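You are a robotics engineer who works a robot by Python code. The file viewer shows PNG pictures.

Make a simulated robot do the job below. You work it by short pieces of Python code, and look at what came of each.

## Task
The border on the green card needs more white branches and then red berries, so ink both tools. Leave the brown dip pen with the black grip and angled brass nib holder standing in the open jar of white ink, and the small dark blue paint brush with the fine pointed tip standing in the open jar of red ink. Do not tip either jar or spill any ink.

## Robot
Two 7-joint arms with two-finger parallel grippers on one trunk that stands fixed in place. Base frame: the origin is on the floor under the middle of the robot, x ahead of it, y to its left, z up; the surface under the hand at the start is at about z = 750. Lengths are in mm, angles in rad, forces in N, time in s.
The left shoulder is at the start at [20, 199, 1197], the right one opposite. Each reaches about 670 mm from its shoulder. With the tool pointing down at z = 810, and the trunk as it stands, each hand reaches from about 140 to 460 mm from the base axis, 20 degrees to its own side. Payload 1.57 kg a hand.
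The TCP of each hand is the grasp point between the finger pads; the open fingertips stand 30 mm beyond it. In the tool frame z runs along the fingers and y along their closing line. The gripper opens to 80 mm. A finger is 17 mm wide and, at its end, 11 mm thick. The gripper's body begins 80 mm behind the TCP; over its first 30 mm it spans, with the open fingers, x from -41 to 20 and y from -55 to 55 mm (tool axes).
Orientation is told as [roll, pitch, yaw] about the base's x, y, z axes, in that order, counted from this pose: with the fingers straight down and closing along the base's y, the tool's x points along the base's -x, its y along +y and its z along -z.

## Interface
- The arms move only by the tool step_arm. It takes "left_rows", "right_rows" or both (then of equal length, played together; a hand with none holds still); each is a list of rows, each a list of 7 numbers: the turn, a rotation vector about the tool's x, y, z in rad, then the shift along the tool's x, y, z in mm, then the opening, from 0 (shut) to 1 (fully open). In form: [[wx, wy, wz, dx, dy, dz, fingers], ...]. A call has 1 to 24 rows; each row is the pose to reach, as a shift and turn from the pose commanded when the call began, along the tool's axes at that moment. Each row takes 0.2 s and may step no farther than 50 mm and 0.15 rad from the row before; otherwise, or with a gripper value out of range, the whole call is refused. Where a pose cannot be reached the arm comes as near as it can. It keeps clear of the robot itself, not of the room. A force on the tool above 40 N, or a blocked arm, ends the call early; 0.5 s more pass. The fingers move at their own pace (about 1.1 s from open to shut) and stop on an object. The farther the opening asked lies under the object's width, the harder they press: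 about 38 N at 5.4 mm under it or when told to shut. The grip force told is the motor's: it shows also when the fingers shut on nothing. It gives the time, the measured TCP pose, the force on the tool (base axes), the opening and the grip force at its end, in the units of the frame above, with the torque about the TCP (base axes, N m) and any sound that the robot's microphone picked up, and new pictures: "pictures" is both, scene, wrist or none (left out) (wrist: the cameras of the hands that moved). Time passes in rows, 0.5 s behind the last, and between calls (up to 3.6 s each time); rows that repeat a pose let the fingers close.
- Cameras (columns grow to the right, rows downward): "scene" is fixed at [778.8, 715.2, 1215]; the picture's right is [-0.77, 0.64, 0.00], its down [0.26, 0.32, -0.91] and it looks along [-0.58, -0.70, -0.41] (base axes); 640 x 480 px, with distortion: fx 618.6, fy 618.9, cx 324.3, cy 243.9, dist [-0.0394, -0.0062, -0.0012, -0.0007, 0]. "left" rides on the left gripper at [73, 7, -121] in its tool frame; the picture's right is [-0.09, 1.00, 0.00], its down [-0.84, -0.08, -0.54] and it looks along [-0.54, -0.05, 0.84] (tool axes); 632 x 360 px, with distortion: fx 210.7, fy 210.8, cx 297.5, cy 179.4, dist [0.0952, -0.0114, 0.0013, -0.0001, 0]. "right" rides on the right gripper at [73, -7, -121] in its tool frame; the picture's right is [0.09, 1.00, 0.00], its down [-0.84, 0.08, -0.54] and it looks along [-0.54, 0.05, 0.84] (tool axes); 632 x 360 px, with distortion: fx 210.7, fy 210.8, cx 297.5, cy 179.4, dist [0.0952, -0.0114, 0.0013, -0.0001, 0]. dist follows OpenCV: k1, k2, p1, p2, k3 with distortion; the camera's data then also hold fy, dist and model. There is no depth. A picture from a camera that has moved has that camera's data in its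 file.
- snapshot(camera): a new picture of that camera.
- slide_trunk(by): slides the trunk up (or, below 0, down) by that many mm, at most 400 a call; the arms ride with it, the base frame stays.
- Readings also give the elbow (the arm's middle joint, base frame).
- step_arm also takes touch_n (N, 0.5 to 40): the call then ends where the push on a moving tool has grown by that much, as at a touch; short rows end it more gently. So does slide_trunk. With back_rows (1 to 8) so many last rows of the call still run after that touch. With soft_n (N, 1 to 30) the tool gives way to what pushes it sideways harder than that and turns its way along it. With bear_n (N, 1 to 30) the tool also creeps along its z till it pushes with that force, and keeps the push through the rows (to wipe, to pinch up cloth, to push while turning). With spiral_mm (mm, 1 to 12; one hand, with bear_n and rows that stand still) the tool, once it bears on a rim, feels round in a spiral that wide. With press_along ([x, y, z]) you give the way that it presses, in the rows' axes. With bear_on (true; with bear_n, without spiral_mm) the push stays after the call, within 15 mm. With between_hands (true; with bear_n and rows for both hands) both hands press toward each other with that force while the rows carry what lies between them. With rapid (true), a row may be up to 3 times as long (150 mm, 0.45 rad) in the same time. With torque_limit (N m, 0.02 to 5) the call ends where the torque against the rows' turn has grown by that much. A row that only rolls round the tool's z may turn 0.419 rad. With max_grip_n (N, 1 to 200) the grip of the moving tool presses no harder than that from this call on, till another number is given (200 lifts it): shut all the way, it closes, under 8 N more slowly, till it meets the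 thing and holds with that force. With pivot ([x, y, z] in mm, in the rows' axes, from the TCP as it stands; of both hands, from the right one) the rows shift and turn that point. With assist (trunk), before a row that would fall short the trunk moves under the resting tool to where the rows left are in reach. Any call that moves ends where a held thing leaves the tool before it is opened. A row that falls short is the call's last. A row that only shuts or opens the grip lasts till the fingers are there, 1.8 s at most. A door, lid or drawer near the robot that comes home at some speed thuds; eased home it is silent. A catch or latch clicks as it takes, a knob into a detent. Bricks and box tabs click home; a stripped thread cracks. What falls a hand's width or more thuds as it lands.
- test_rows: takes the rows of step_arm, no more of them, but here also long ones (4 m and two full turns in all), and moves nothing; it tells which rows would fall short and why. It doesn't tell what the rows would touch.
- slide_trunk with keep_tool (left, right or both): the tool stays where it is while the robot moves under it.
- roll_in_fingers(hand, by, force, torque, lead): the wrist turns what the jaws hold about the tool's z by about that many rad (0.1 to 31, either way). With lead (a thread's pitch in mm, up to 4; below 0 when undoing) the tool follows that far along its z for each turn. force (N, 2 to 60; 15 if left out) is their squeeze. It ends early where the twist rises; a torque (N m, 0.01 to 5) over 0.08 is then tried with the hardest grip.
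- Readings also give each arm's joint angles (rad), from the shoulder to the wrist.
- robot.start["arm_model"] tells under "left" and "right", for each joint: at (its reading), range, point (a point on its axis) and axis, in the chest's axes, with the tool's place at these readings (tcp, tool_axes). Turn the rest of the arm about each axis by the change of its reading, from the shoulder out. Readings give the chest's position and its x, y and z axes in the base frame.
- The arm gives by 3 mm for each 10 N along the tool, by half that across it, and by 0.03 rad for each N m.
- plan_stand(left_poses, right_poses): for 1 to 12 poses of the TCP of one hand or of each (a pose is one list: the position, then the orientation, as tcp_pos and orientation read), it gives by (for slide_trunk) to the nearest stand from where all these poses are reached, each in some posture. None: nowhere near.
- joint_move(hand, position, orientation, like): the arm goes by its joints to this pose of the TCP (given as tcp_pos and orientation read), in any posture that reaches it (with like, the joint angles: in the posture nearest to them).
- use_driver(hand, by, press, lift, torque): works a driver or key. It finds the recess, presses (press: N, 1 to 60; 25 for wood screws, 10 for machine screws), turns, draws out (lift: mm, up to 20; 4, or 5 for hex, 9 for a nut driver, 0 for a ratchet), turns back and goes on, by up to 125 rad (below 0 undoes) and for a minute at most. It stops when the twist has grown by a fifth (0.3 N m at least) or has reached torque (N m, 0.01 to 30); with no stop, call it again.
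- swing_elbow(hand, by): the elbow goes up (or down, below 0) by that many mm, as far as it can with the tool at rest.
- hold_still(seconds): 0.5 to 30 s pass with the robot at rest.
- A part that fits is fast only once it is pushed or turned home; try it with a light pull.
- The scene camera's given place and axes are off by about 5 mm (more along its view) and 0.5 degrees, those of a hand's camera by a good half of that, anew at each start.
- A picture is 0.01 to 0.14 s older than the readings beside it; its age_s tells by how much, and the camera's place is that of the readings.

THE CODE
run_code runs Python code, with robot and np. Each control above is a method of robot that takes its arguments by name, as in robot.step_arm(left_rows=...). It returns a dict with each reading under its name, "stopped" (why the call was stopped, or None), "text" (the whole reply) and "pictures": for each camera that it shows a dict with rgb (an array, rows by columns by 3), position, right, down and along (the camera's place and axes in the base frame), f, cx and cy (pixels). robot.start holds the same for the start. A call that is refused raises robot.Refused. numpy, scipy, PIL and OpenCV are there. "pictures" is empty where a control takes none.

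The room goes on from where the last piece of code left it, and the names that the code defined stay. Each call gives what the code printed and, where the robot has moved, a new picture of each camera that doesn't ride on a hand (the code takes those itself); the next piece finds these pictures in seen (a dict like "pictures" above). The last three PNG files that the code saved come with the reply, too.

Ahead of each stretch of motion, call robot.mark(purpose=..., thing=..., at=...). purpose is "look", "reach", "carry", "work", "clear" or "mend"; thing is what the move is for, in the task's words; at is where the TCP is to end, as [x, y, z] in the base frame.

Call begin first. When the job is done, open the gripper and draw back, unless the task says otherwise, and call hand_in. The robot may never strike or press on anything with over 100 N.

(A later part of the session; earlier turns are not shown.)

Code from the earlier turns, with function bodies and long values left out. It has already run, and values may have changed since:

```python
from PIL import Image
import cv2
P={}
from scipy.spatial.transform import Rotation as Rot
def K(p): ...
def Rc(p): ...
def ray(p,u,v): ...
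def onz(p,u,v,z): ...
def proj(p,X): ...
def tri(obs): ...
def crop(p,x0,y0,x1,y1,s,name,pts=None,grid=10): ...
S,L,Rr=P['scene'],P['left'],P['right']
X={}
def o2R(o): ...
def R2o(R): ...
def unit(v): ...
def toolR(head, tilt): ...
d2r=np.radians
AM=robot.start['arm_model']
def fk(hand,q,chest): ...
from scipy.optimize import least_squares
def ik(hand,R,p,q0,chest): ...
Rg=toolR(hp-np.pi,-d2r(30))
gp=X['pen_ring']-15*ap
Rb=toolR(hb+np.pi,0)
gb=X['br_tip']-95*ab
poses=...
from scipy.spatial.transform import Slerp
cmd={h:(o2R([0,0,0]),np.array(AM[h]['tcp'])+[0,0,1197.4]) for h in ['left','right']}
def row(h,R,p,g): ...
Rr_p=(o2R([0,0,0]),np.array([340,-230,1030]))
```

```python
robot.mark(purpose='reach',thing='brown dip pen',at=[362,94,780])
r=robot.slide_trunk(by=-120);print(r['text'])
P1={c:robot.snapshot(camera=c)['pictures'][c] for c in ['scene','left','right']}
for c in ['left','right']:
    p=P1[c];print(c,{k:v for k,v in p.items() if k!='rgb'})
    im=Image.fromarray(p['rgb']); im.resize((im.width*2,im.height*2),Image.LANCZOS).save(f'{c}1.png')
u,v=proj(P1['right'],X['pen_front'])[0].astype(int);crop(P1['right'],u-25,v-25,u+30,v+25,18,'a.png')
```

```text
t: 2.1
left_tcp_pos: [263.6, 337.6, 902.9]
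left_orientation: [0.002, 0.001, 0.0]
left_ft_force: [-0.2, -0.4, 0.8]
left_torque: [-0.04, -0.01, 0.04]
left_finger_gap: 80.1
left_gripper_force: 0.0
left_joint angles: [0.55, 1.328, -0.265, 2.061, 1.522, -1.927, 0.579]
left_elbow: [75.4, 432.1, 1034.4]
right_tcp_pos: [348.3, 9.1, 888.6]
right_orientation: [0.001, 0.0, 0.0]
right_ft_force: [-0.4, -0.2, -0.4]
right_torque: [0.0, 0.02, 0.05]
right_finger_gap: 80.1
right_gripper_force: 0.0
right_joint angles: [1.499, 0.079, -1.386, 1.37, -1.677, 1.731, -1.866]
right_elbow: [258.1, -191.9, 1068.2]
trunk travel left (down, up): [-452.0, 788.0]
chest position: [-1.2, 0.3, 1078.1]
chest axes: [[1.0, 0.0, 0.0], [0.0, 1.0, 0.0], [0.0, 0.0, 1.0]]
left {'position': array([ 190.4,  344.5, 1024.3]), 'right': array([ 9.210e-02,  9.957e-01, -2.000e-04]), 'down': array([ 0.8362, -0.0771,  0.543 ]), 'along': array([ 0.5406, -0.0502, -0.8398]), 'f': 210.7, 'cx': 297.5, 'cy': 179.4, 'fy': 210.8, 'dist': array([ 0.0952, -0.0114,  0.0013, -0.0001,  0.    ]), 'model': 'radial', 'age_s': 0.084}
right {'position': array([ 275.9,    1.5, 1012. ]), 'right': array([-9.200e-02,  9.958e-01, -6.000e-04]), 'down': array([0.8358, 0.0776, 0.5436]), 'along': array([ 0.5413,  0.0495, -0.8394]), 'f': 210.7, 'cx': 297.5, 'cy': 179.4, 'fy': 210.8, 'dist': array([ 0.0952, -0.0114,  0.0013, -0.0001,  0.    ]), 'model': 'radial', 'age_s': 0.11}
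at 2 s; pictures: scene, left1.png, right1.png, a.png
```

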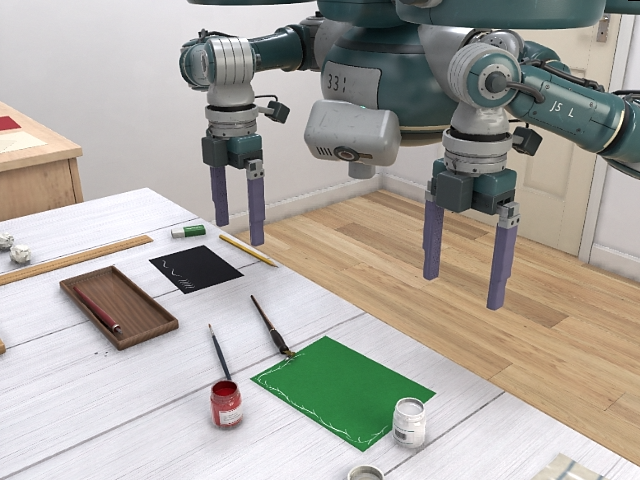

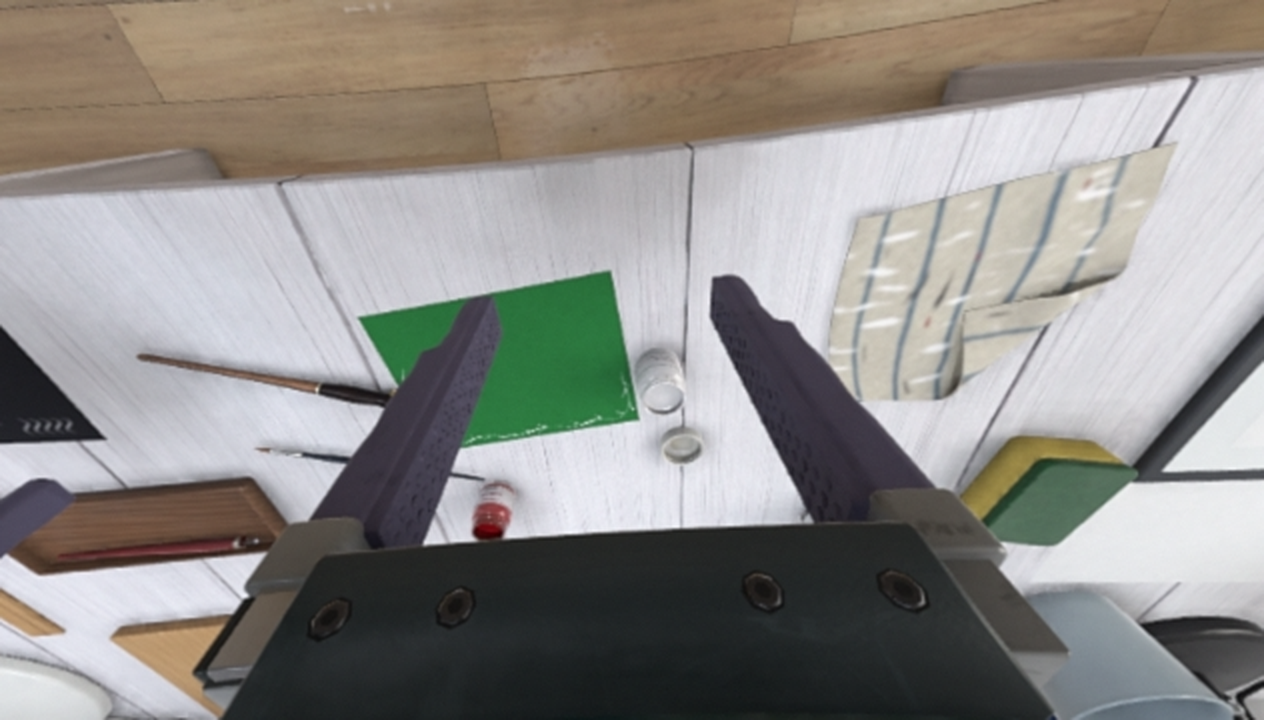

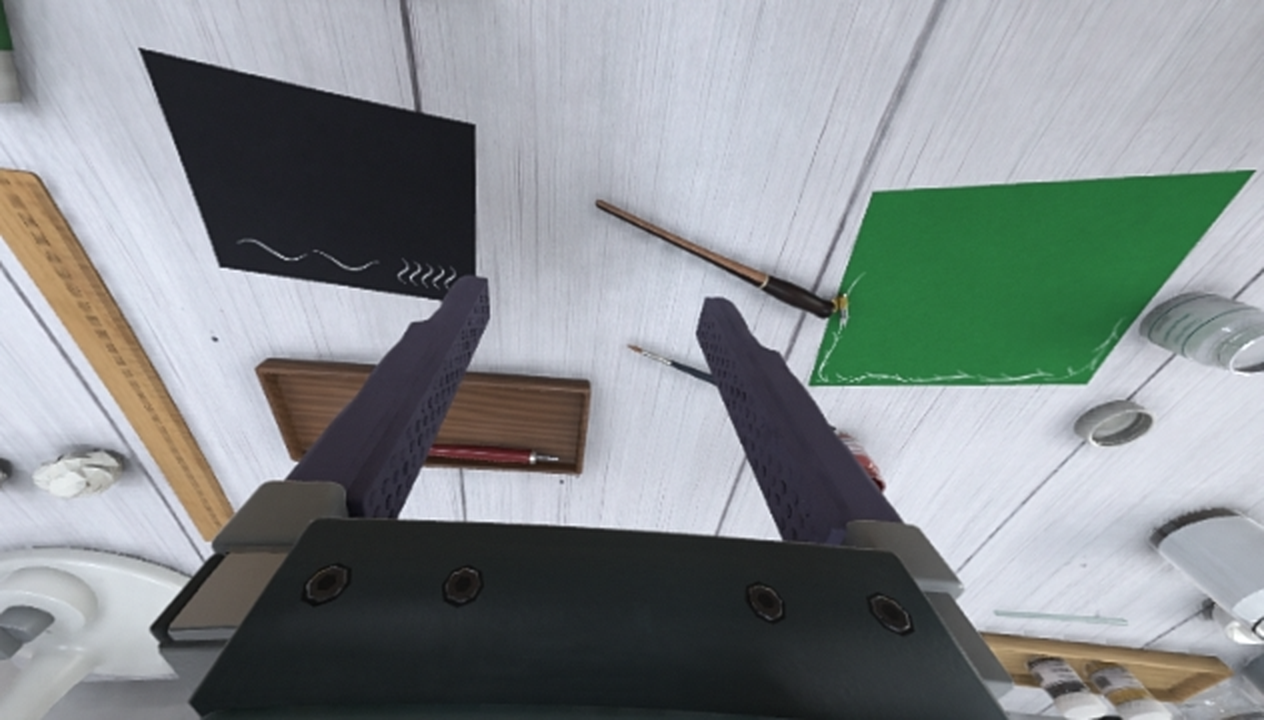

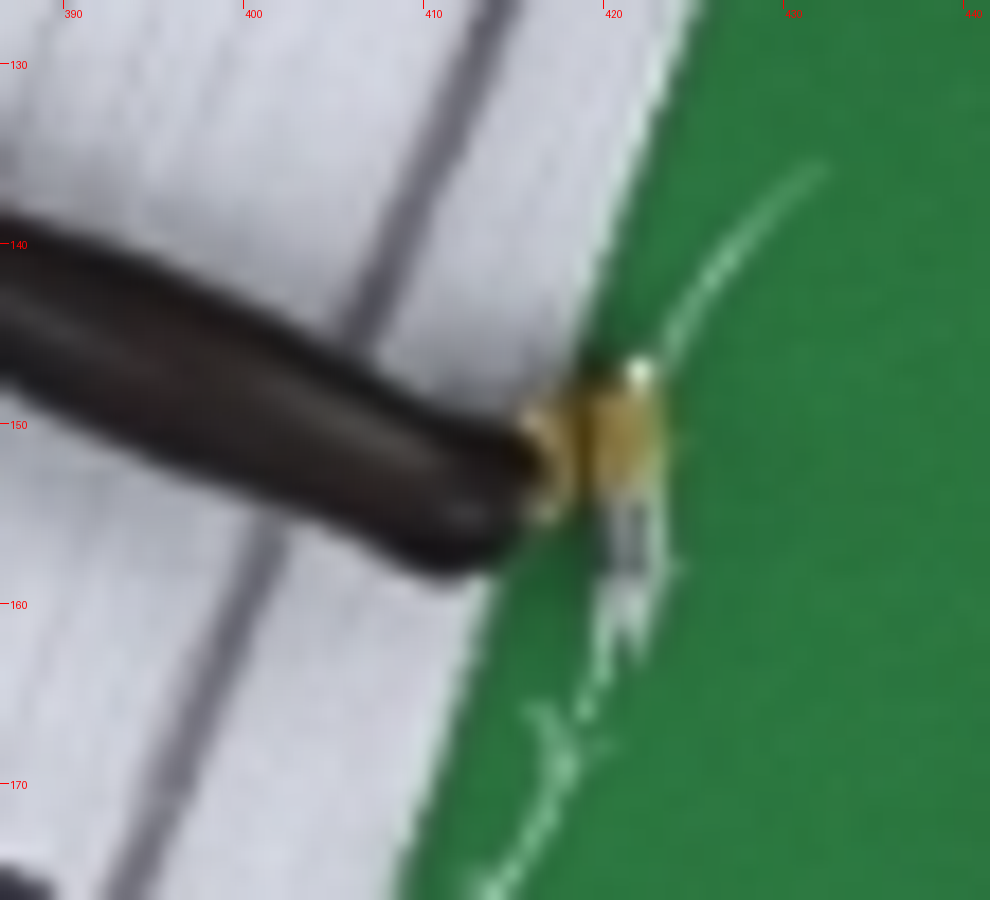

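```python
for h in cmd: cmd[h]=(cmd[h][0],cmd[h][1]+[0,0,-120])
grip={'left':1.0,'right':1.0}
def ease(n):
    t=np.arange(1,n+1)/n; a=.25
    v=1/(1-a)
    return np.where(t<a,v*t*t/(2*a),np.where(t>1-a,1-v*(1-t)**2/(2*a),v*(t-a/2)))
def line(A,B,g0,g1,n,via=None):
    sl=Slerp([0,1],Rot.from_matrix([A[0],B[0]]));out=[]
    for s in np.clip(ease(n),0,1):
        p=A[1]+(B[1]-A[1])*s if via is None else (1-s)**2*A[1]+2*s*(1-s)*np.array(via)+s*s*B[1]
        out.append((sl(s).as_matrix(),p,g0+(g1-g0)*s))
    return out
log=[]
def go(left=None,right=None,test=False,**kw):
    a={}
    if left: a['left_rows']=[row('left',*w) for w in left]
    if right: a['right_rows']=[row('right',*w) for w in right]
    if test: return robot.test_rows(**a)['text']
    r=robot.step_arm(**a,**kw)
    for h,w in (('left',left),('right',right)):
        if w:
            if r['stopped'] is None: cmd[h]=(w[-1][0],np.array(w[-1][1],float));grip[h]=w[-1][2]
            else: cmd[h]=(o2R(r[h+'_orientation']),np.array(r[h+'_tcp_pos'],float))
            print(h,'pos',r[h+'_tcp_pos'],'err',(np.array(r[h+'_tcp_pos'])-w[-1][1]).round(1),Rot.from_matrix(o2R(r[h+'_orientation'])@w[-1][0].T).as_rotvec().round(3),'F',r[h+'_ft_force'],'gap',r[h+'_finger_gap'],r[h+'_gripper_force'],'q',r[h+'_joint angles'],'elbow',r[h+'_elbow'])
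    print('stopped',r['stopped'],'t',r['t'],'chest',r['chest position'])
    known=set(robot.start.keys())
    for k in r:
        if k not in known: print(k,r[k])
    log.append(r);return r
def snap(*cs): return {c:robot.snapshot(camera=c)['pictures'][c] for c in cs}
def big(p,name):
    im=Image.fromarray(p['rgb']); im.resize((im.width*2,im.height*2),Image.LANCZOS).save(name)
pre=(Rg,poses[0][1]-Rg[:,2]*25+[0,0,20])
lw=line(cmd['left'],pre,1,.38,20,via=[335,170,890])
rw=line(cmd['right'],(cmd['right'][0],np.array([340,-230,905.])),1,1,10);rw+= [rw[-1]]*10
t=go(lw,rw,test=True);print(t)
if t.startswith('every'):
    r=go(lw,rw)
    P2=snap('scene','left','right');big(P2['left'],'a.png');big(P2['right'],'b.png')
```

```text
every row is in reach
left pos [358.1, 80.8, 821.2] err [-0.2 -1.  -0.9] [-0.002 -0.    -0.001] F [0.6, 0.9, 0.4] gap 29.8 0.1 q [1.553, 0.051, -1.859, 1.436, 1.34, -1.742, -0.499] elbow [264.1, 186.3, 1066.8]
right pos [339.3, -230.6, 904.7] err [-0.7 -0.6 -0.3] [0.001 0.    0.   ] F [-0.3, -0.4, -0.6] gap 80.1 0.1 q [1.463, 0.944, -1.274, 1.82, -1.581, 1.789, -2.276] elbow [177.3, -378.2, 1066.9]
stopped None t 6.7 chest [0.6, 0.2, 1078.5]
left joints allow a turn about the tool's z of [2.443, -3.491]
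right joints allow a turn about the tool's z of [5.236, -0.698]
at 7 s; pictures: scene, a.png, b.png
```

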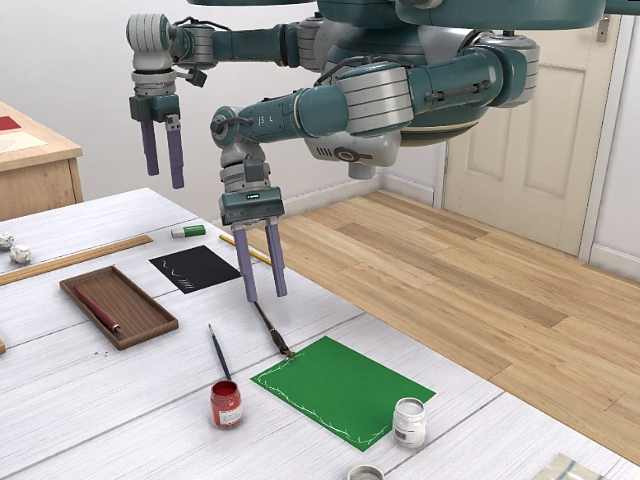

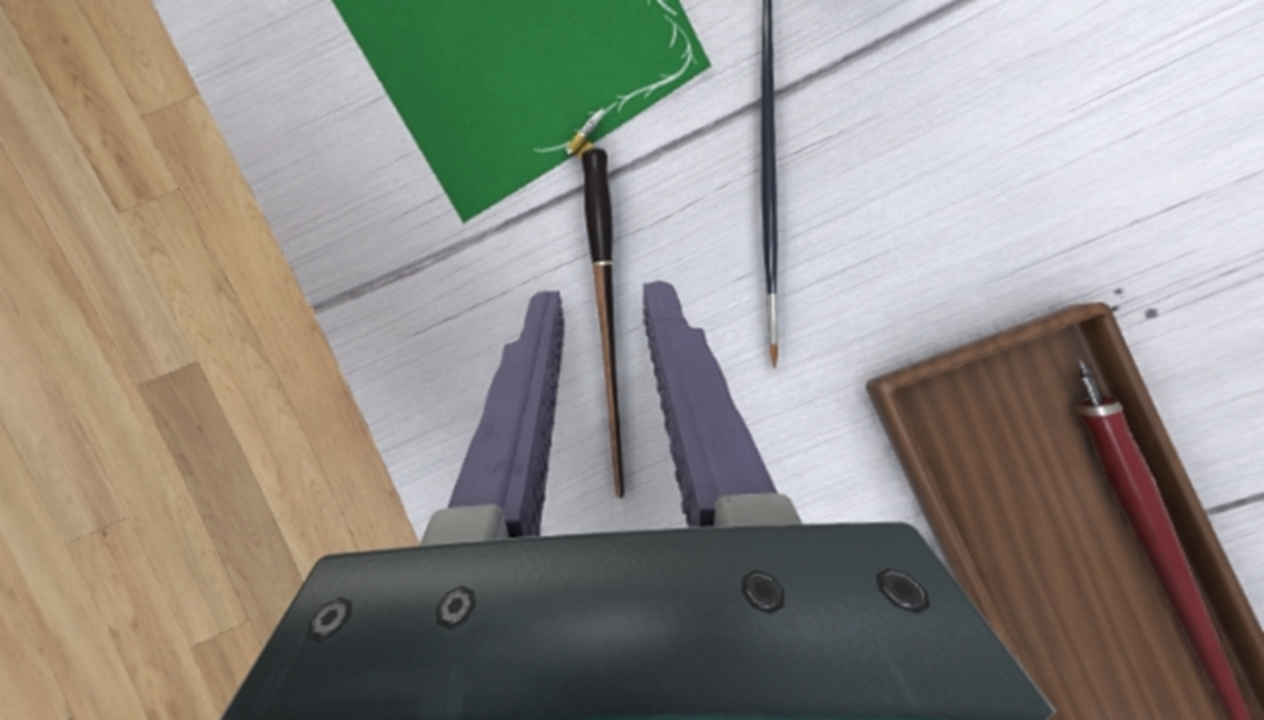

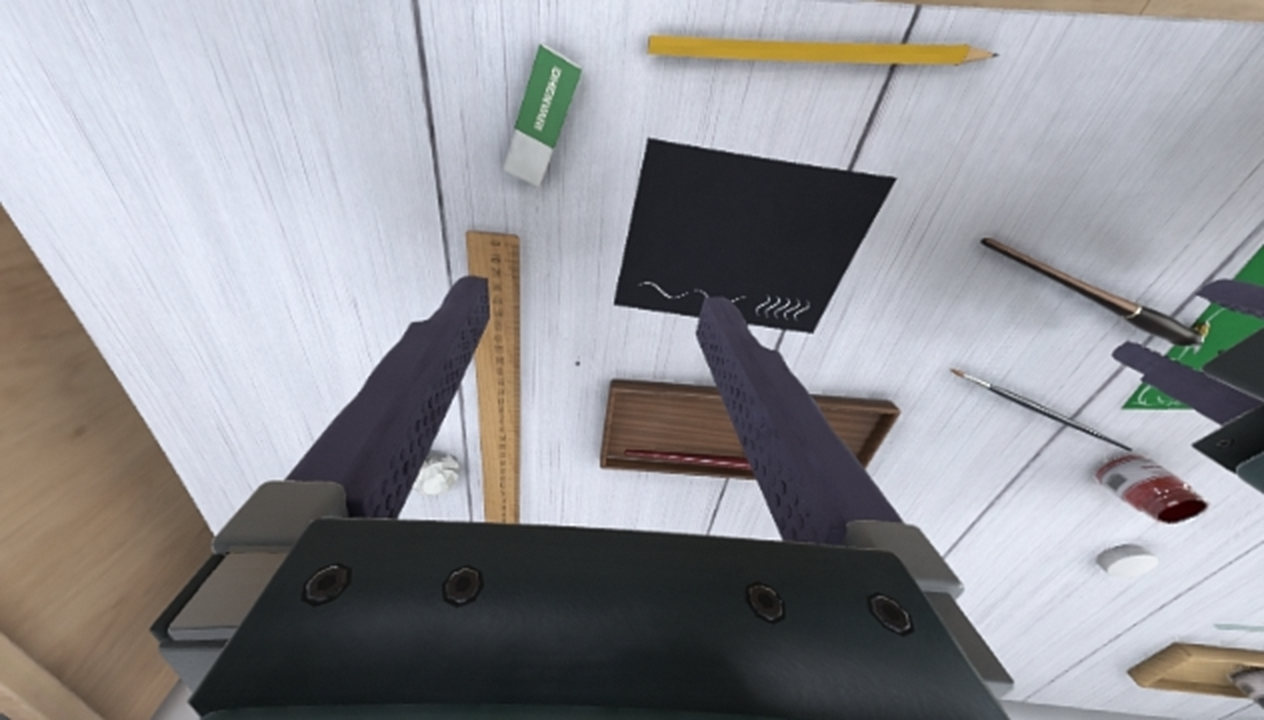

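```python
def avg(c,n=6):
    ps=[robot.snapshot(camera=c)['pictures'][c] for i in range(n)]
    p=dict(ps[-1]);p['rgb']=np.mean([q['rgb'].astype(float) for q in ps],0).round().astype(np.uint8);return p
P2={c:avg(c) for c in ['scene','left','right']}
crop(P2['left'],270,45,320,95,20,'a.png',grid=5)
crop(P2['left'],255,115,400,260,7,'b.png')
crop(P2['scene'],225,240,305,320,12,'c.png')
```

```text
at 7 s; pictures: a.png, b.png, c.png
```

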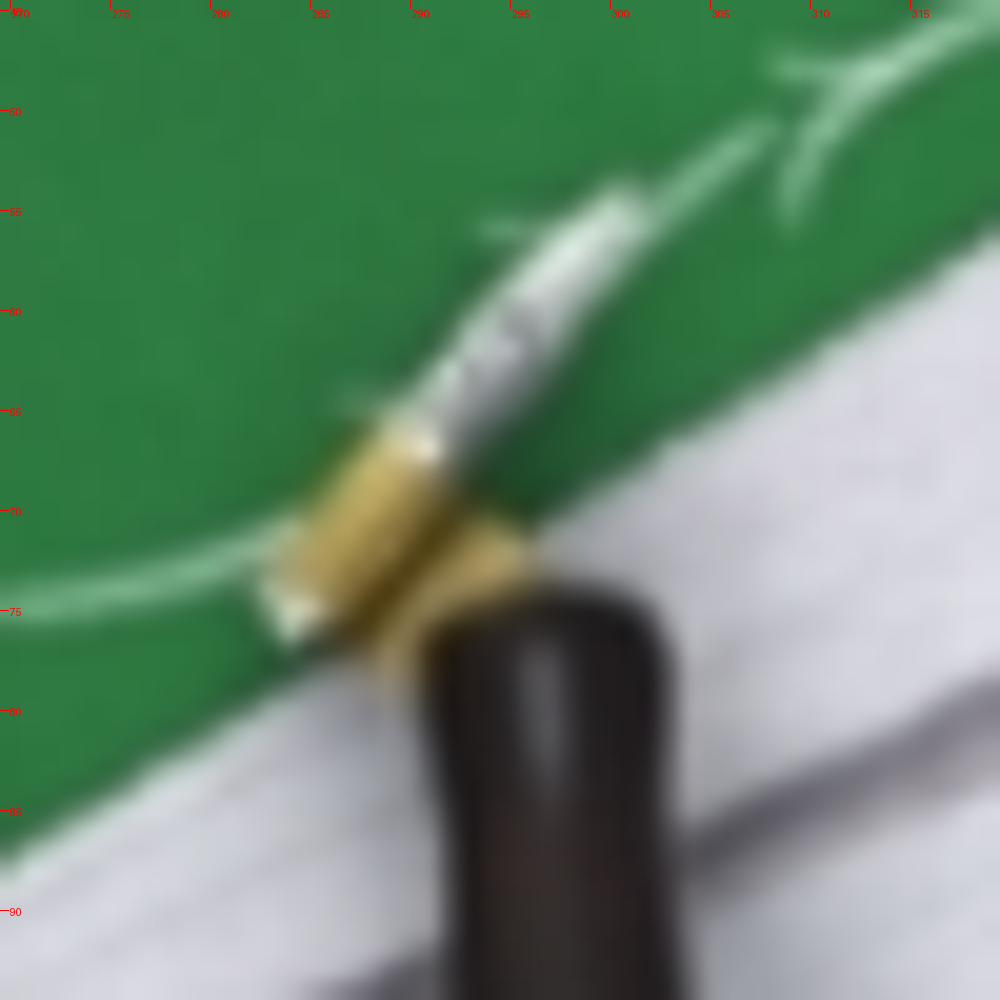

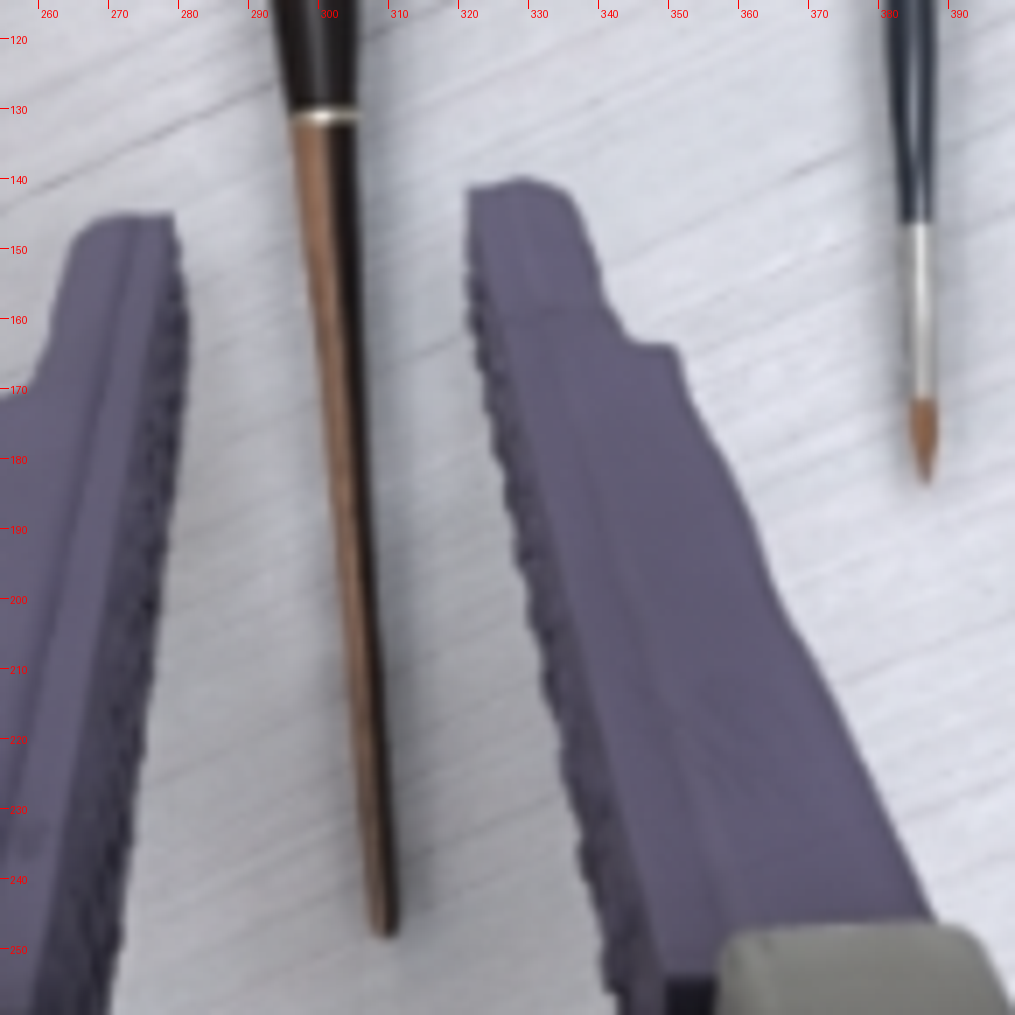

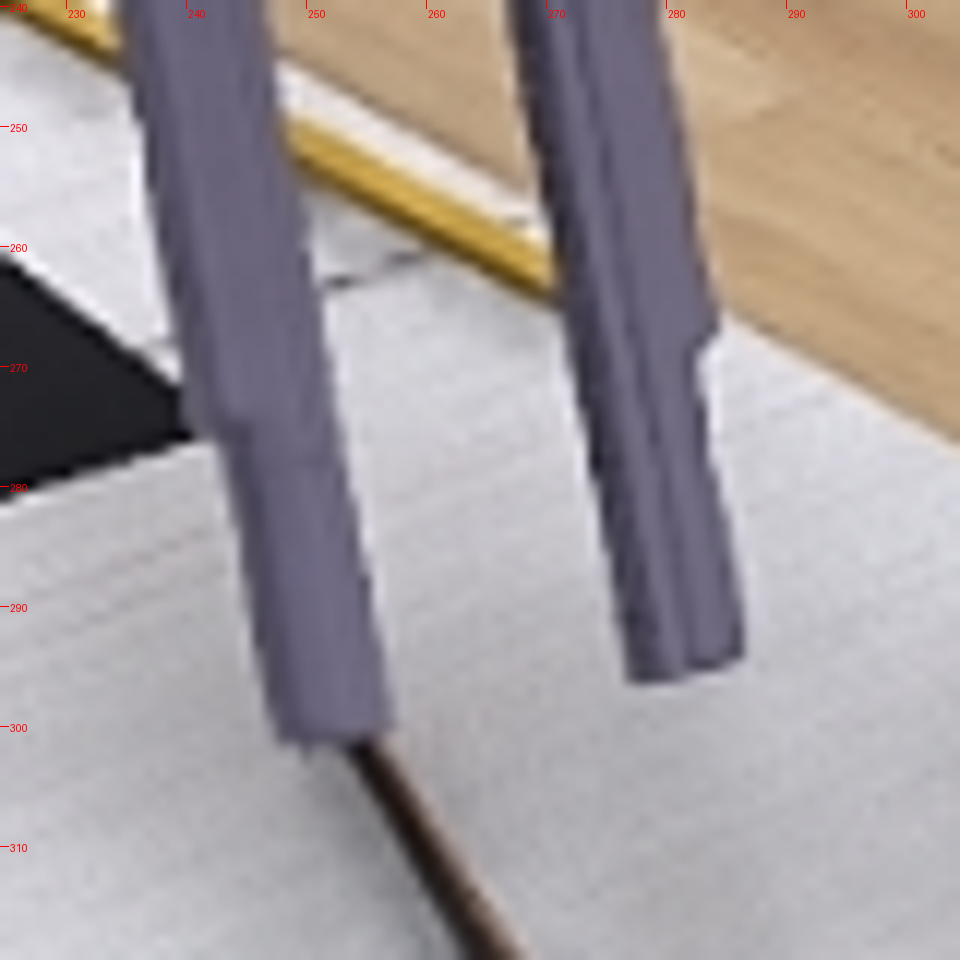

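```python
from scipy.ndimage import map_coordinates, gaussian_filter1d
views={}
for i,PP in enumerate([P,P1,P2]):
    for c in ['left','right']: views[c+str(i)]=PP[c]
views['scene']=P['scene']
green=np.array([X['card1'],X['card2'],X['card3'],X['card4']]);green[:,2]=750
black=np.array([onz(Rr,u,v,750) for u,v in [(147.5,30.7),(256,55.5),(253,123),(163,107.5)]])
def edges(p,quad,kind):
    im=p['rgb'].astype(float);out=[]
    for k in range(4):
        A,B=quad[k],quad[(k+1)%4];cen=proj(p,quad.mean(0))[0]
        for s in np.linspace(.06,.94,25):
            Xp=A+(B-A)*s
            if unit(Xp-p['position'])@p['along']<.45: continue
            a,b=proj(p,[Xp,Xp+(B-A)*.01]);t=unit(b-a);n=np.array([-t[1],t[0]])
            if n@(a-proj(p,Xp+(quad.mean(0)-Xp)*.05)[0])<0:n=-n
            if not(8<a[0]<im.shape[1]-8 and 8<a[1]<im.shape[0]-8):continue
            ds=np.arange(-6,6.01,.1);q=a+ds[:,None]*n
            pr=np.array([map_coordinates(im[...,c],[q[:,1],q[:,0]],order=1) for c in range(3)]).T
            y=pr@[.3,.59,.11];g=gaussian_filter1d(y,5,order=1);j=25+np.argmax(g[25:-25])
            i_,o_=pr[j-22],pr[j+22]
            ok=o_.min()>150 and ((kind=='g' and i_[1]>i_[0]+35 and i_[1]<150) or (kind=='b' and i_.max()<55))
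            if ok: out.append((k,*q[j]))
    return np.array(out).reshape(-1,3)
E={n:(edges(p,green,'g'),edges(p,black,'b')) for n,p in views.items()}
print({n:(len(e[0]),len(e[1])) for n,e in E.items()})
def corr(p,c):
    q=dict(p);R=Rot.from_matrix(Rc(p)).as_matrix();q['position']=p['position']+R@c[:3];R=R@Rot.from_rotvec(c[3:]).as_matrix()
    q['right'],q['down'],q['along']=R.T;return q
def und(p,uv): return cv2.undistortPointsIter(np.array(uv,float).reshape(-1,1,2),K(p),np.array(p['dist'],float),None,None,(3,100,1e-9))[:,0]
def camof(n): return n.rstrip('0123456789')
# nominal left camera in the tool frame
def toolcam(ps,rs):
    Rs=[o2R(r['left_orientation']).T@Rc(p) for p,r in zip(ps,rs)];ts=[o2R(r['left_orientation']).T@(p['position']-r['left_tcp_pos']) for p,r in zip(ps,rs)]
    q=dict(ps[-1]);q['right'],q['down'],q['along']=Rot.from_matrix(Rs).mean().as_matrix().T;q['position']=np.mean(ts,0);print(np.round(ts,1));return q
TC=toolcam([P['left'],P2['left']],[robot.start,log[0]]);TC['position']=np.array([73,7,-121.3])
print('finger corners',proj(TC,[[8.5,-15,30],[8.5,15,30]]),onz(TC,279.2,145,30),onz(TC,321.4,141.3,30))
pobs={'pen_tail':[('scene',251,294.8),('left0',128,143.7),('right0',297.3,83.2),('left2',309.5,248.3)],
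'pen_ring':[('scene',272,330.8),('left0',192.5,157.6),('right0',358.3,113.2),('left2',300.7,131)],
'br_fer':[('scene',213,335),('left0',183.7,186.4),('right0',325.4,146.6),('left2',385.4,146.2)]}
extra=[]
def BA():
    vn=[n for n in views if n!='scene'];pn=list(pobs)
    x0=np.r_[np.zeros(18),np.zeros(6*len(vn)),green[:,:2].ravel(),black[:,:2].ravel(),750,np.ravel([tri([(views[n],u,v) for n,u,v in pobs[k]])[0] for k in pn])]
    U={n:[np.c_[und(views[n],e[:,1:]),np.ones(len(e))] if len(e) else None for e in E[n]] for n in views}
    sc=np.r_[5,5,9,[.009]*3,[3]*3,[.005]*3,[3]*3,[.005]*3,np.tile([.5]*3+[.001]*3,len(vn))];m=len(sc)
    def un(x):
        c=x[:m]*sc;C={'scene':c[:6],'left':c[6:12],'right':c[12:18]}
        V={'scene':corr(views['scene'],C['scene'])}
        for i,n in enumerate(vn):V[n]=corr(views[n],C[camof(n)]+c[18+6*i:24+6*i])
        z=x[m+16];Q=[np.c_[x[m+8*j:m+8*j+8].reshape(4,2),[z]*4] for j in range(2)]
        return C,V,Q,dict(zip(pn,x[m+17:].reshape(-1,3)))
    def f(x):
        C,V,Q,PT=un(x);res=[x[:m],[(Q[0][0,2]-750.3)/3]]
        for n,p in V.items():
            for j in range(2):
                if U[n][j] is None:continue
                q=(Q[j]-p['position'])@Rc(p);N=np.cross(q,np.roll(q,-1,0));N/=np.linalg.norm(N[:,:2],axis=1)[:,None]
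                res.append((N[E[n][j][:,0].astype(int)]*U[n][j]).sum(1)*p['f']/.5)
        for k in pn:
            for n,u,v in pobs[k]:res.append((proj(V[n],PT[k])[0]-[u,v])/.7)
        tc=corr(TC,C['left']);res.append([(onz(tc,279.2,145,30)[1]+onz(tc,321.4,141.3,30)[1])/2/.25])
        for fn in extra: res.append(fn(C,V))
        return np.concatenate(res)
    s=least_squares(f,x0,loss='soft_l1');print('rms',np.sqrt(np.mean(s.fun**2)))
    cov=np.linalg.inv(s.jac.T@s.jac);print('sd table z',np.sqrt(cov[m+16,m+16]),'sd xy',np.sqrt(np.diag(cov)[m:m+8]).round(2))
    return un(s.x)
C,V,Q,PT=BA()
for k in C:print(k,C[k].round(4))
print(Q[0].round(1),{k:v.round(1) for k,v in PT.items()})
ap=unit((PT['pen_ring']-PT['pen_tail'])*[1,1,0]);print(np.degrees(np.arctan2(ap[1],ap[0])));sp=np.array([ap[1],-ap[0],0])
for nm,u,v,z in [('tip',301.5,53.5,755),('heel',282.3,73,755),('heel2',284,76.5,755),('sh',288.5,65,755),('front',296.5,75.5,756),('fl',290.4,78,756),('fr',303.2,78,756),('rl',296,131,756),('rr',305.5,131,756)]:
    d=onz(V['left2'],u,v,z)-PT['pen_ring'];print(nm,round(d@ap,1),round(d@sp,1))
print(tri([(V['left2'],301.5,53.5),(V['scene'],284.6,360.2),(V['right1'],421.8,163.2)]),tri([(V['left2'],287,70.5),(V['scene'],292,354),(V['right1'],421.3,150.8)]))
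```

```text
{'left0': (79, 82), 'right0': (80, 99), 'left1': (73, 32), 'right1': (90, 92), 'left2': (37, 0), 'right2': (13, 91), 'scene': (83, 99)}
[[  73.1    7.1 -122. ]
 [  73.7    6.9 -122.4]]
finger corners [[277.07091702 145.0960445 ]
 [315.96209734 141.70176644]] [  8.43092928 -13.35475653  30.        ] [ 8.42729929 19.13705441 30.        ]
rms 0.33233390610082225
sd table z 1.5988698771911964 sd xy [0.57 0.54 0.7  0.74 0.85 0.69 0.72 0.53]
scene [-7.7088e+00 -1.9544e+00  5.8848e+00 -1.8000e-03  9.3000e-03  1.7000e-03]
left [-2.8450e+00  2.3590e-01  1.6963e+00 -3.3000e-03  4.0000e-04  1.0000e-04]
right [5.8260e-01 1.2203e+00 1.5652e+00 4.0000e-03 4.9000e-03 1.2000e-03]
[[316.1 162.3 752.7]
 [450.1 176.8 752.7]
 [430.5 356.8 752.7]
 [296.5 342.2 752.7]] {'pen_tail': array([332.7,   8.3, 755.7]), 'pen_ring': array([370.2, 116.2, 759.6]), 'br_fer': array([436.6,  71.3, 757.8])}
70.81901502194606
tip 70.8 6.0
heel 55.6 -13.3
heel2 52.4 -11.9
sh 62.1 -6.9
front 51.8 -0.1
fl 50.1 -6.0
fr 49.0 6.0
rl 1.2 -4.5
rr 0.4 4.7
(array([398.15930344, 179.54894483, 757.93201003]), [0.5, 0.1, 0.4]) (array([380.98487029, 172.64357673, 756.2481219 ]), [0.2, 0.1, 0.1])
at 7 s; pictures: none, as the robot has not moved
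```

```python
hp=np.arctan2(ap[1],ap[0]);Rg=toolR(hp-np.pi,-d2r(30))
g=PT['pen_ring']-22*ap;g[2]=781.3;print(g)
robot.mark(purpose='reach',thing='brown dip pen',at=g.round(1).tolist())
r=go(line(cmd['left'],(Rg,g),.38,.28,8),touch_n=3)
P3={c:avg(c) for c in ['scene','left','right']}
big(P3['left'],'a.png');crop(P3['scene'],235,280,315,370,11,'b.png');crop(P3['right'],480,100,632,210,8,'c.png')
```

```text
[362.97711996  95.46335156 781.3       ]
left pos [363.3, 96.1, 780.8] err [ 0.3  0.6 -0.5] [ 0.     0.002 -0.   ] F [0.1, -0.8, 0.4] gap 23.9 0.1 q [1.466, 0.072, -1.918, 1.393, 1.258, -1.655, -0.52] elbow [258.8, 191.4, 1044.3]
stopped None t 9.0 chest [0.6, 0.2, 1078.5]
left joints allow a turn about the tool's z of [2.443, -3.665]
at 9 s; pictures: scene, a.png, b.png, c.png
```

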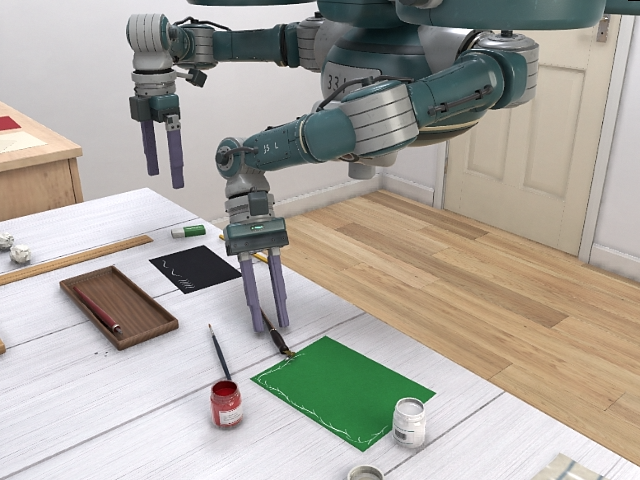

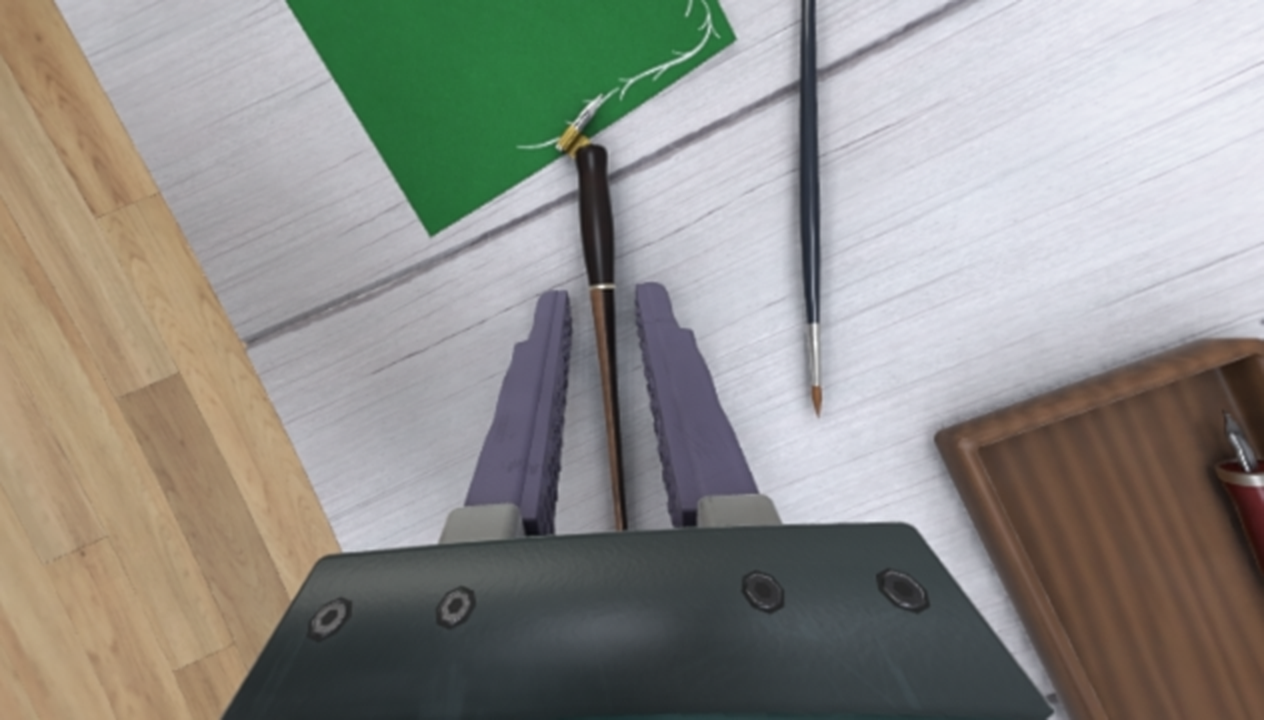

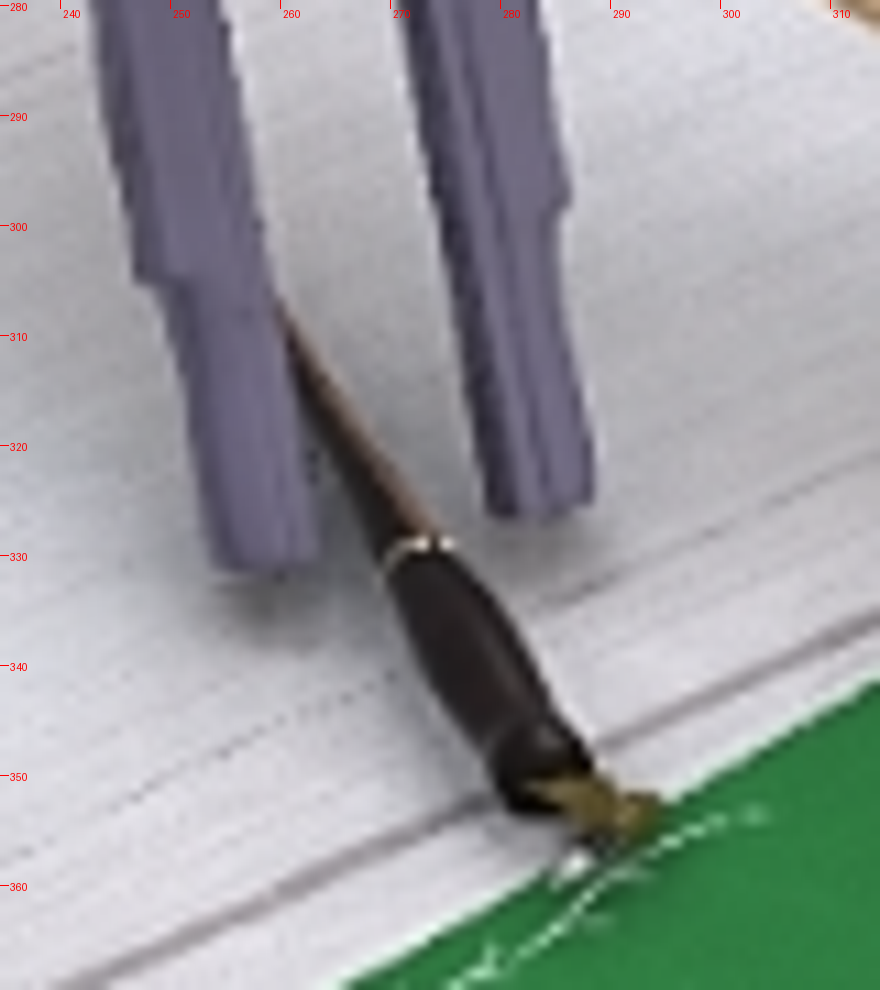

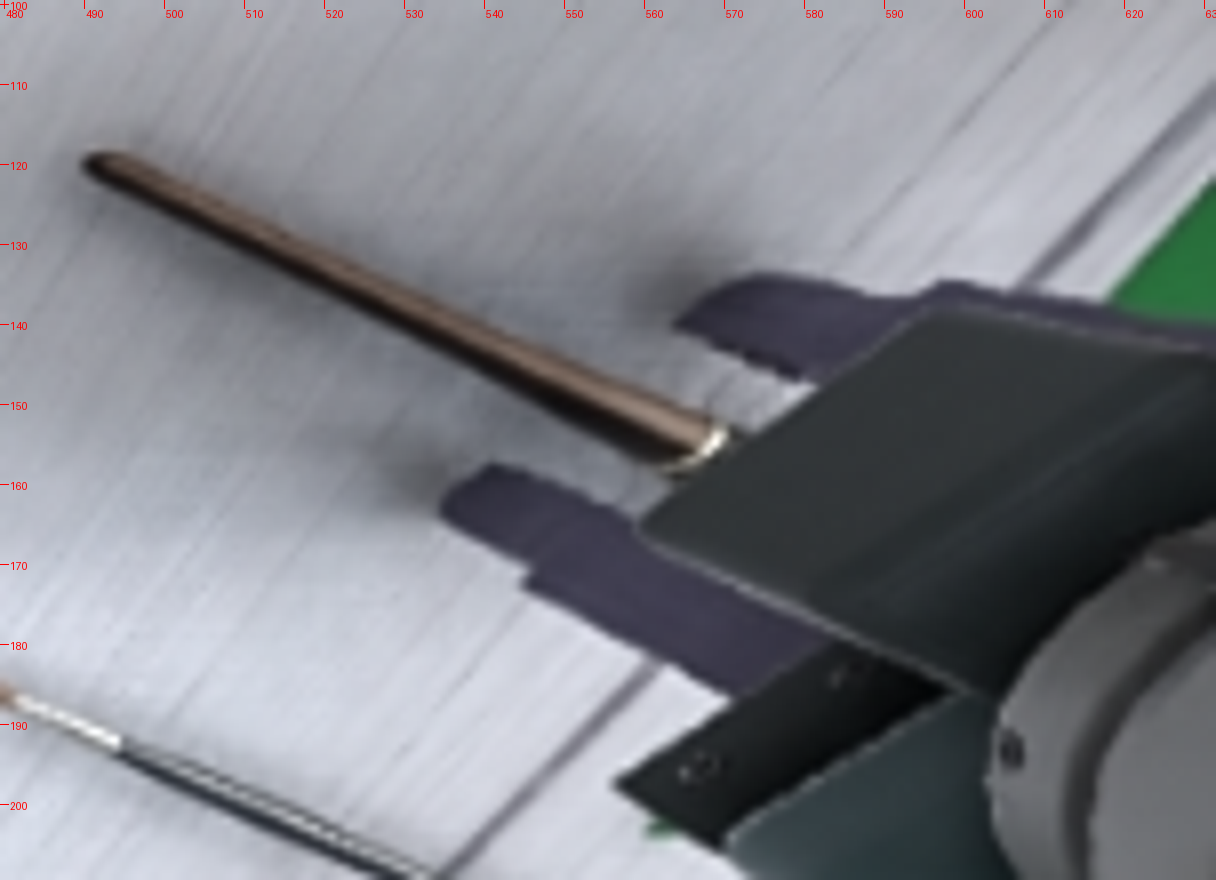

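```python
def addview(n,p):
    views[n]=p;pc=corr(p,C[camof(n)]);E[n]=(edges(pc,Q[0],'g'),edges(pc,Q[1],'b'));print(n,len(E[n][0]),len(E[n][1]))
addview('left3',P3['left'])
pobs['pen_ring'].append(('left3',300.8,143));pobs['br_fer'].append(('left3',406.3,161.2))
C,V,Q,PT=BA()
for k in C:print(k,C[k].round(4))
print(Q[0].round(1),{k:v.round(1) for k,v in PT.items()})
print(tri([(V['scene'],279,326.3),(V['right2'],563.5,140)]))
cs=np.array([[x,y,30] for x in(-8.5,8.5) for y in(-12,12,-23,23)])@Rg.T+g
print(cs.round(1))
crop(P3['scene'],240,305,300,345,18,'b.png',proj(V['scene'],cs));crop(P3['right'],520,120,600,180,14,'c.png',proj(V['right2'],cs));crop(P3['left'],260,125,345,185,12,'a.png',proj(V['left3'],cs))
```

```text
left3 34 0
rms 0.3333254744229269
sd table z 1.50123104706743 sd xy [0.48 0.51 0.6  0.72 0.78 0.68 0.66 0.52]
scene [-7.5956e+00 -1.8255e+00  5.5666e+00 -1.4000e-03  9.3000e-03  1.3000e-03]
left [-2.9087e+00  3.9520e-01  1.1566e+00 -3.0000e-03  9.0000e-04  2.0000e-04]
right [5.9420e-01 1.0964e+00 1.3057e+00 3.4000e-03 5.0000e-03 1.0000e-03]
[[316.  162.3 752.8]
 [450.  177.  752.8]
 [430.4 357.  752.8]
 [296.3 342.3 752.8]] {'pen_tail': array([332.6,   8.3, 755.9]), 'pen_ring': array([370.3, 116.4, 759.7]), 'br_fer': array([436.4,  71.7, 757.8])}
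(array([352.35150924, 106.46856285, 754.96999159]), [0.3, 0.3])
[[354.2 106.6 751.1]
 [376.8  98.7 751.1]
 [343.8 110.2 751.1]
 [387.2  95.1 751.1]
 [359.  120.5 759.6]
 [381.7 112.6 759.6]
 [348.6 124.1 759.6]
 [392.  109.  759.6]]
at 9 s; pictures: b.png, c.png, a.png
```

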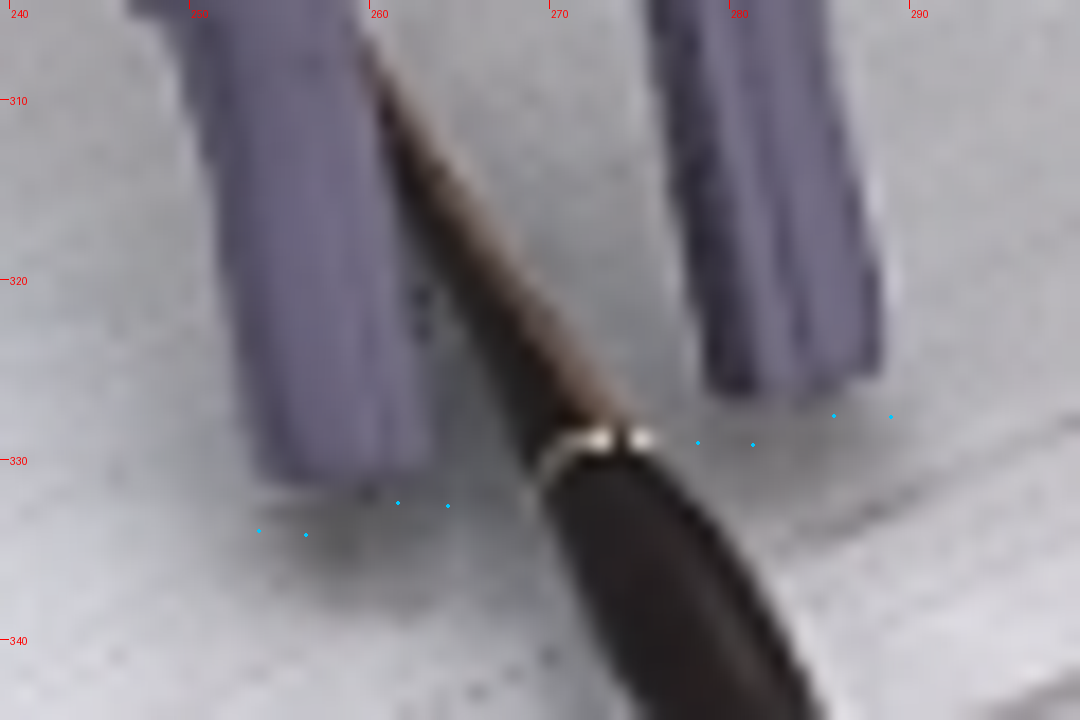

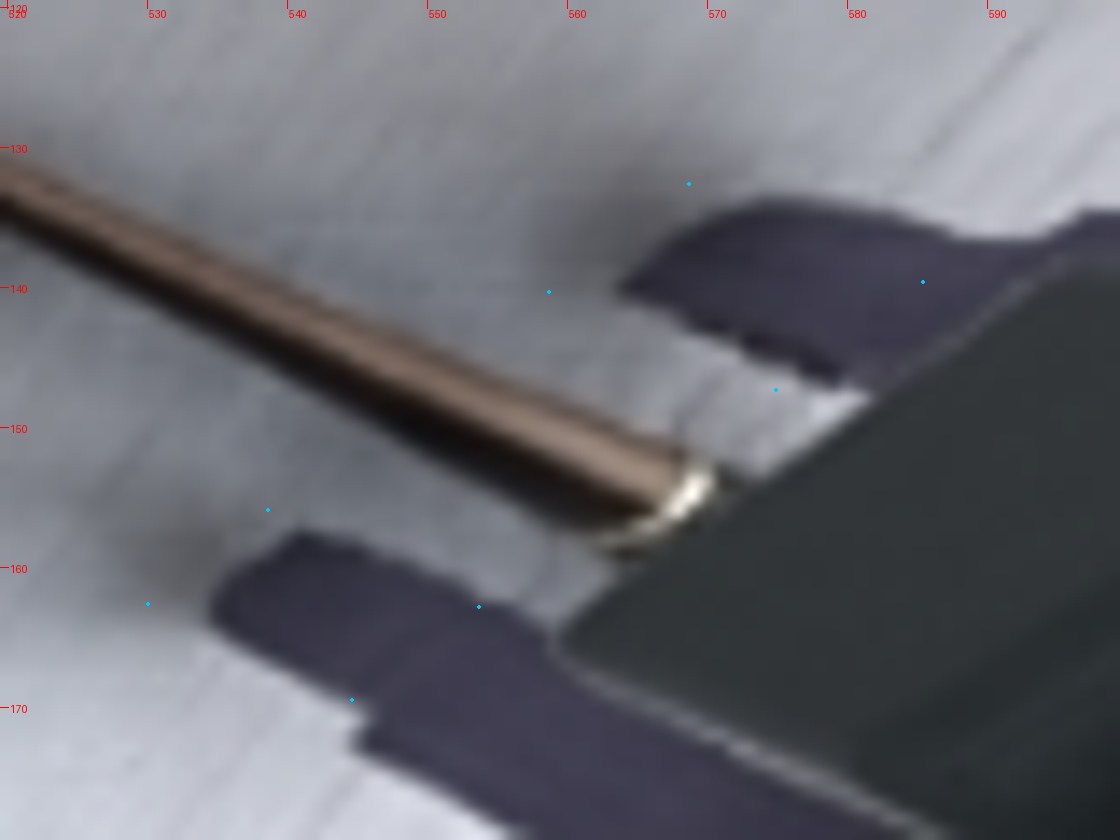

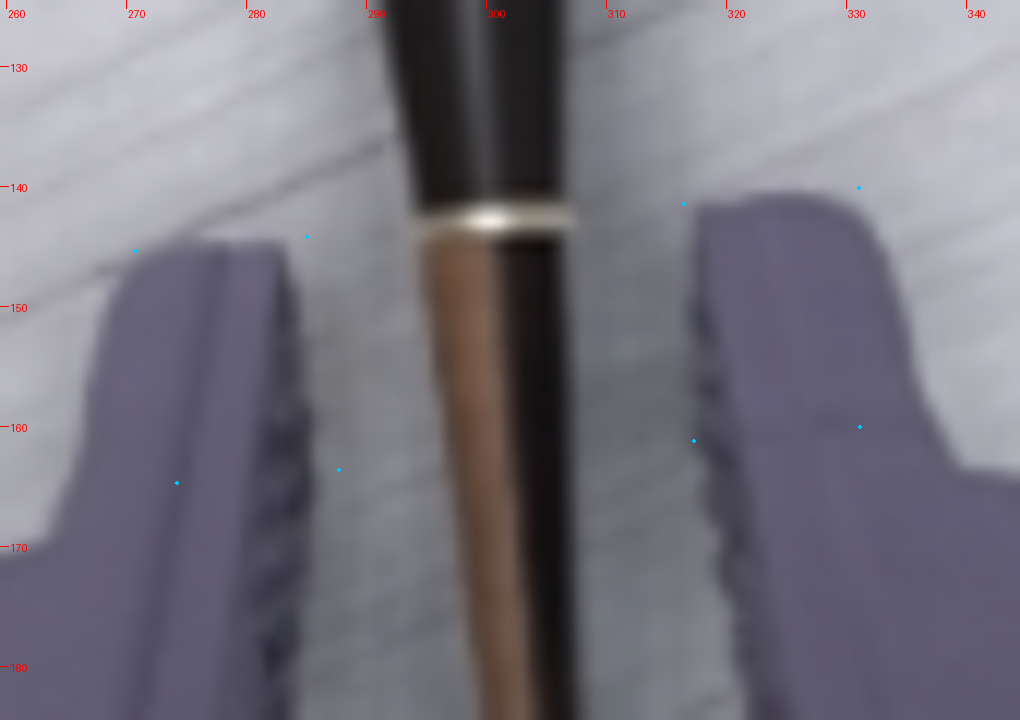

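```python
g2=g-[0,0,.6]
r=go([(Rg,g2,0)]*5,max_grip_n=20)
Pc=snap('left')
if 4<r['left_finger_gap']<12:
    robot.mark(purpose='carry',thing='brown dip pen',at=[357,380,840])
    r=go(line(cmd['left'],(Rg,g2+[0,10,60]),0,0,5))
P4={c:avg(c) for c in ['scene','left','right']}
crop(Pc['left'],255,35,345,185,7,'a.png');crop(P4['left'],255,35,345,185,7,'b.png');crop(P4['scene'],235,235,325,325,11,'c.png')
```

```text
left pos [363.3, 96.0, 780.7] err [0.3 0.5 0. ] [-0.001  0.    -0.001] F [0.0, -0.2, 0.0] gap 7.3 29.3 q [1.466, 0.072, -1.918, 1.393, 1.257, -1.655, -0.52] elbow [258.8, 191.4, 1044.3]
stopped None t 11.2 chest [0.6, 0.2, 1078.5]
left_mean force [0.08, 0.34, -0.13]
right_mean force [-0.29, -0.12, -0.13]
left joints allow a turn about the tool's z of [2.443, -3.665]
left pos [362.8, 104.3, 839.8] err [-0.2 -1.2 -0.9] [-0.001  0.    -0.001] F [-0.2, 0.0, -0.1] gap 7.3 29.0 q [1.616, 0.154, -1.852, 1.538, 1.365, -1.751, -0.524] elbow [262.3, 211.3, 1079.9]
stopped None t 12.7 chest [0.6, 0.2, 1078.1]
left joints allow a turn about the tool's z of [1.745, -3.491]
at 13 s; pictures: scene, a.png, b.png, c.png
```

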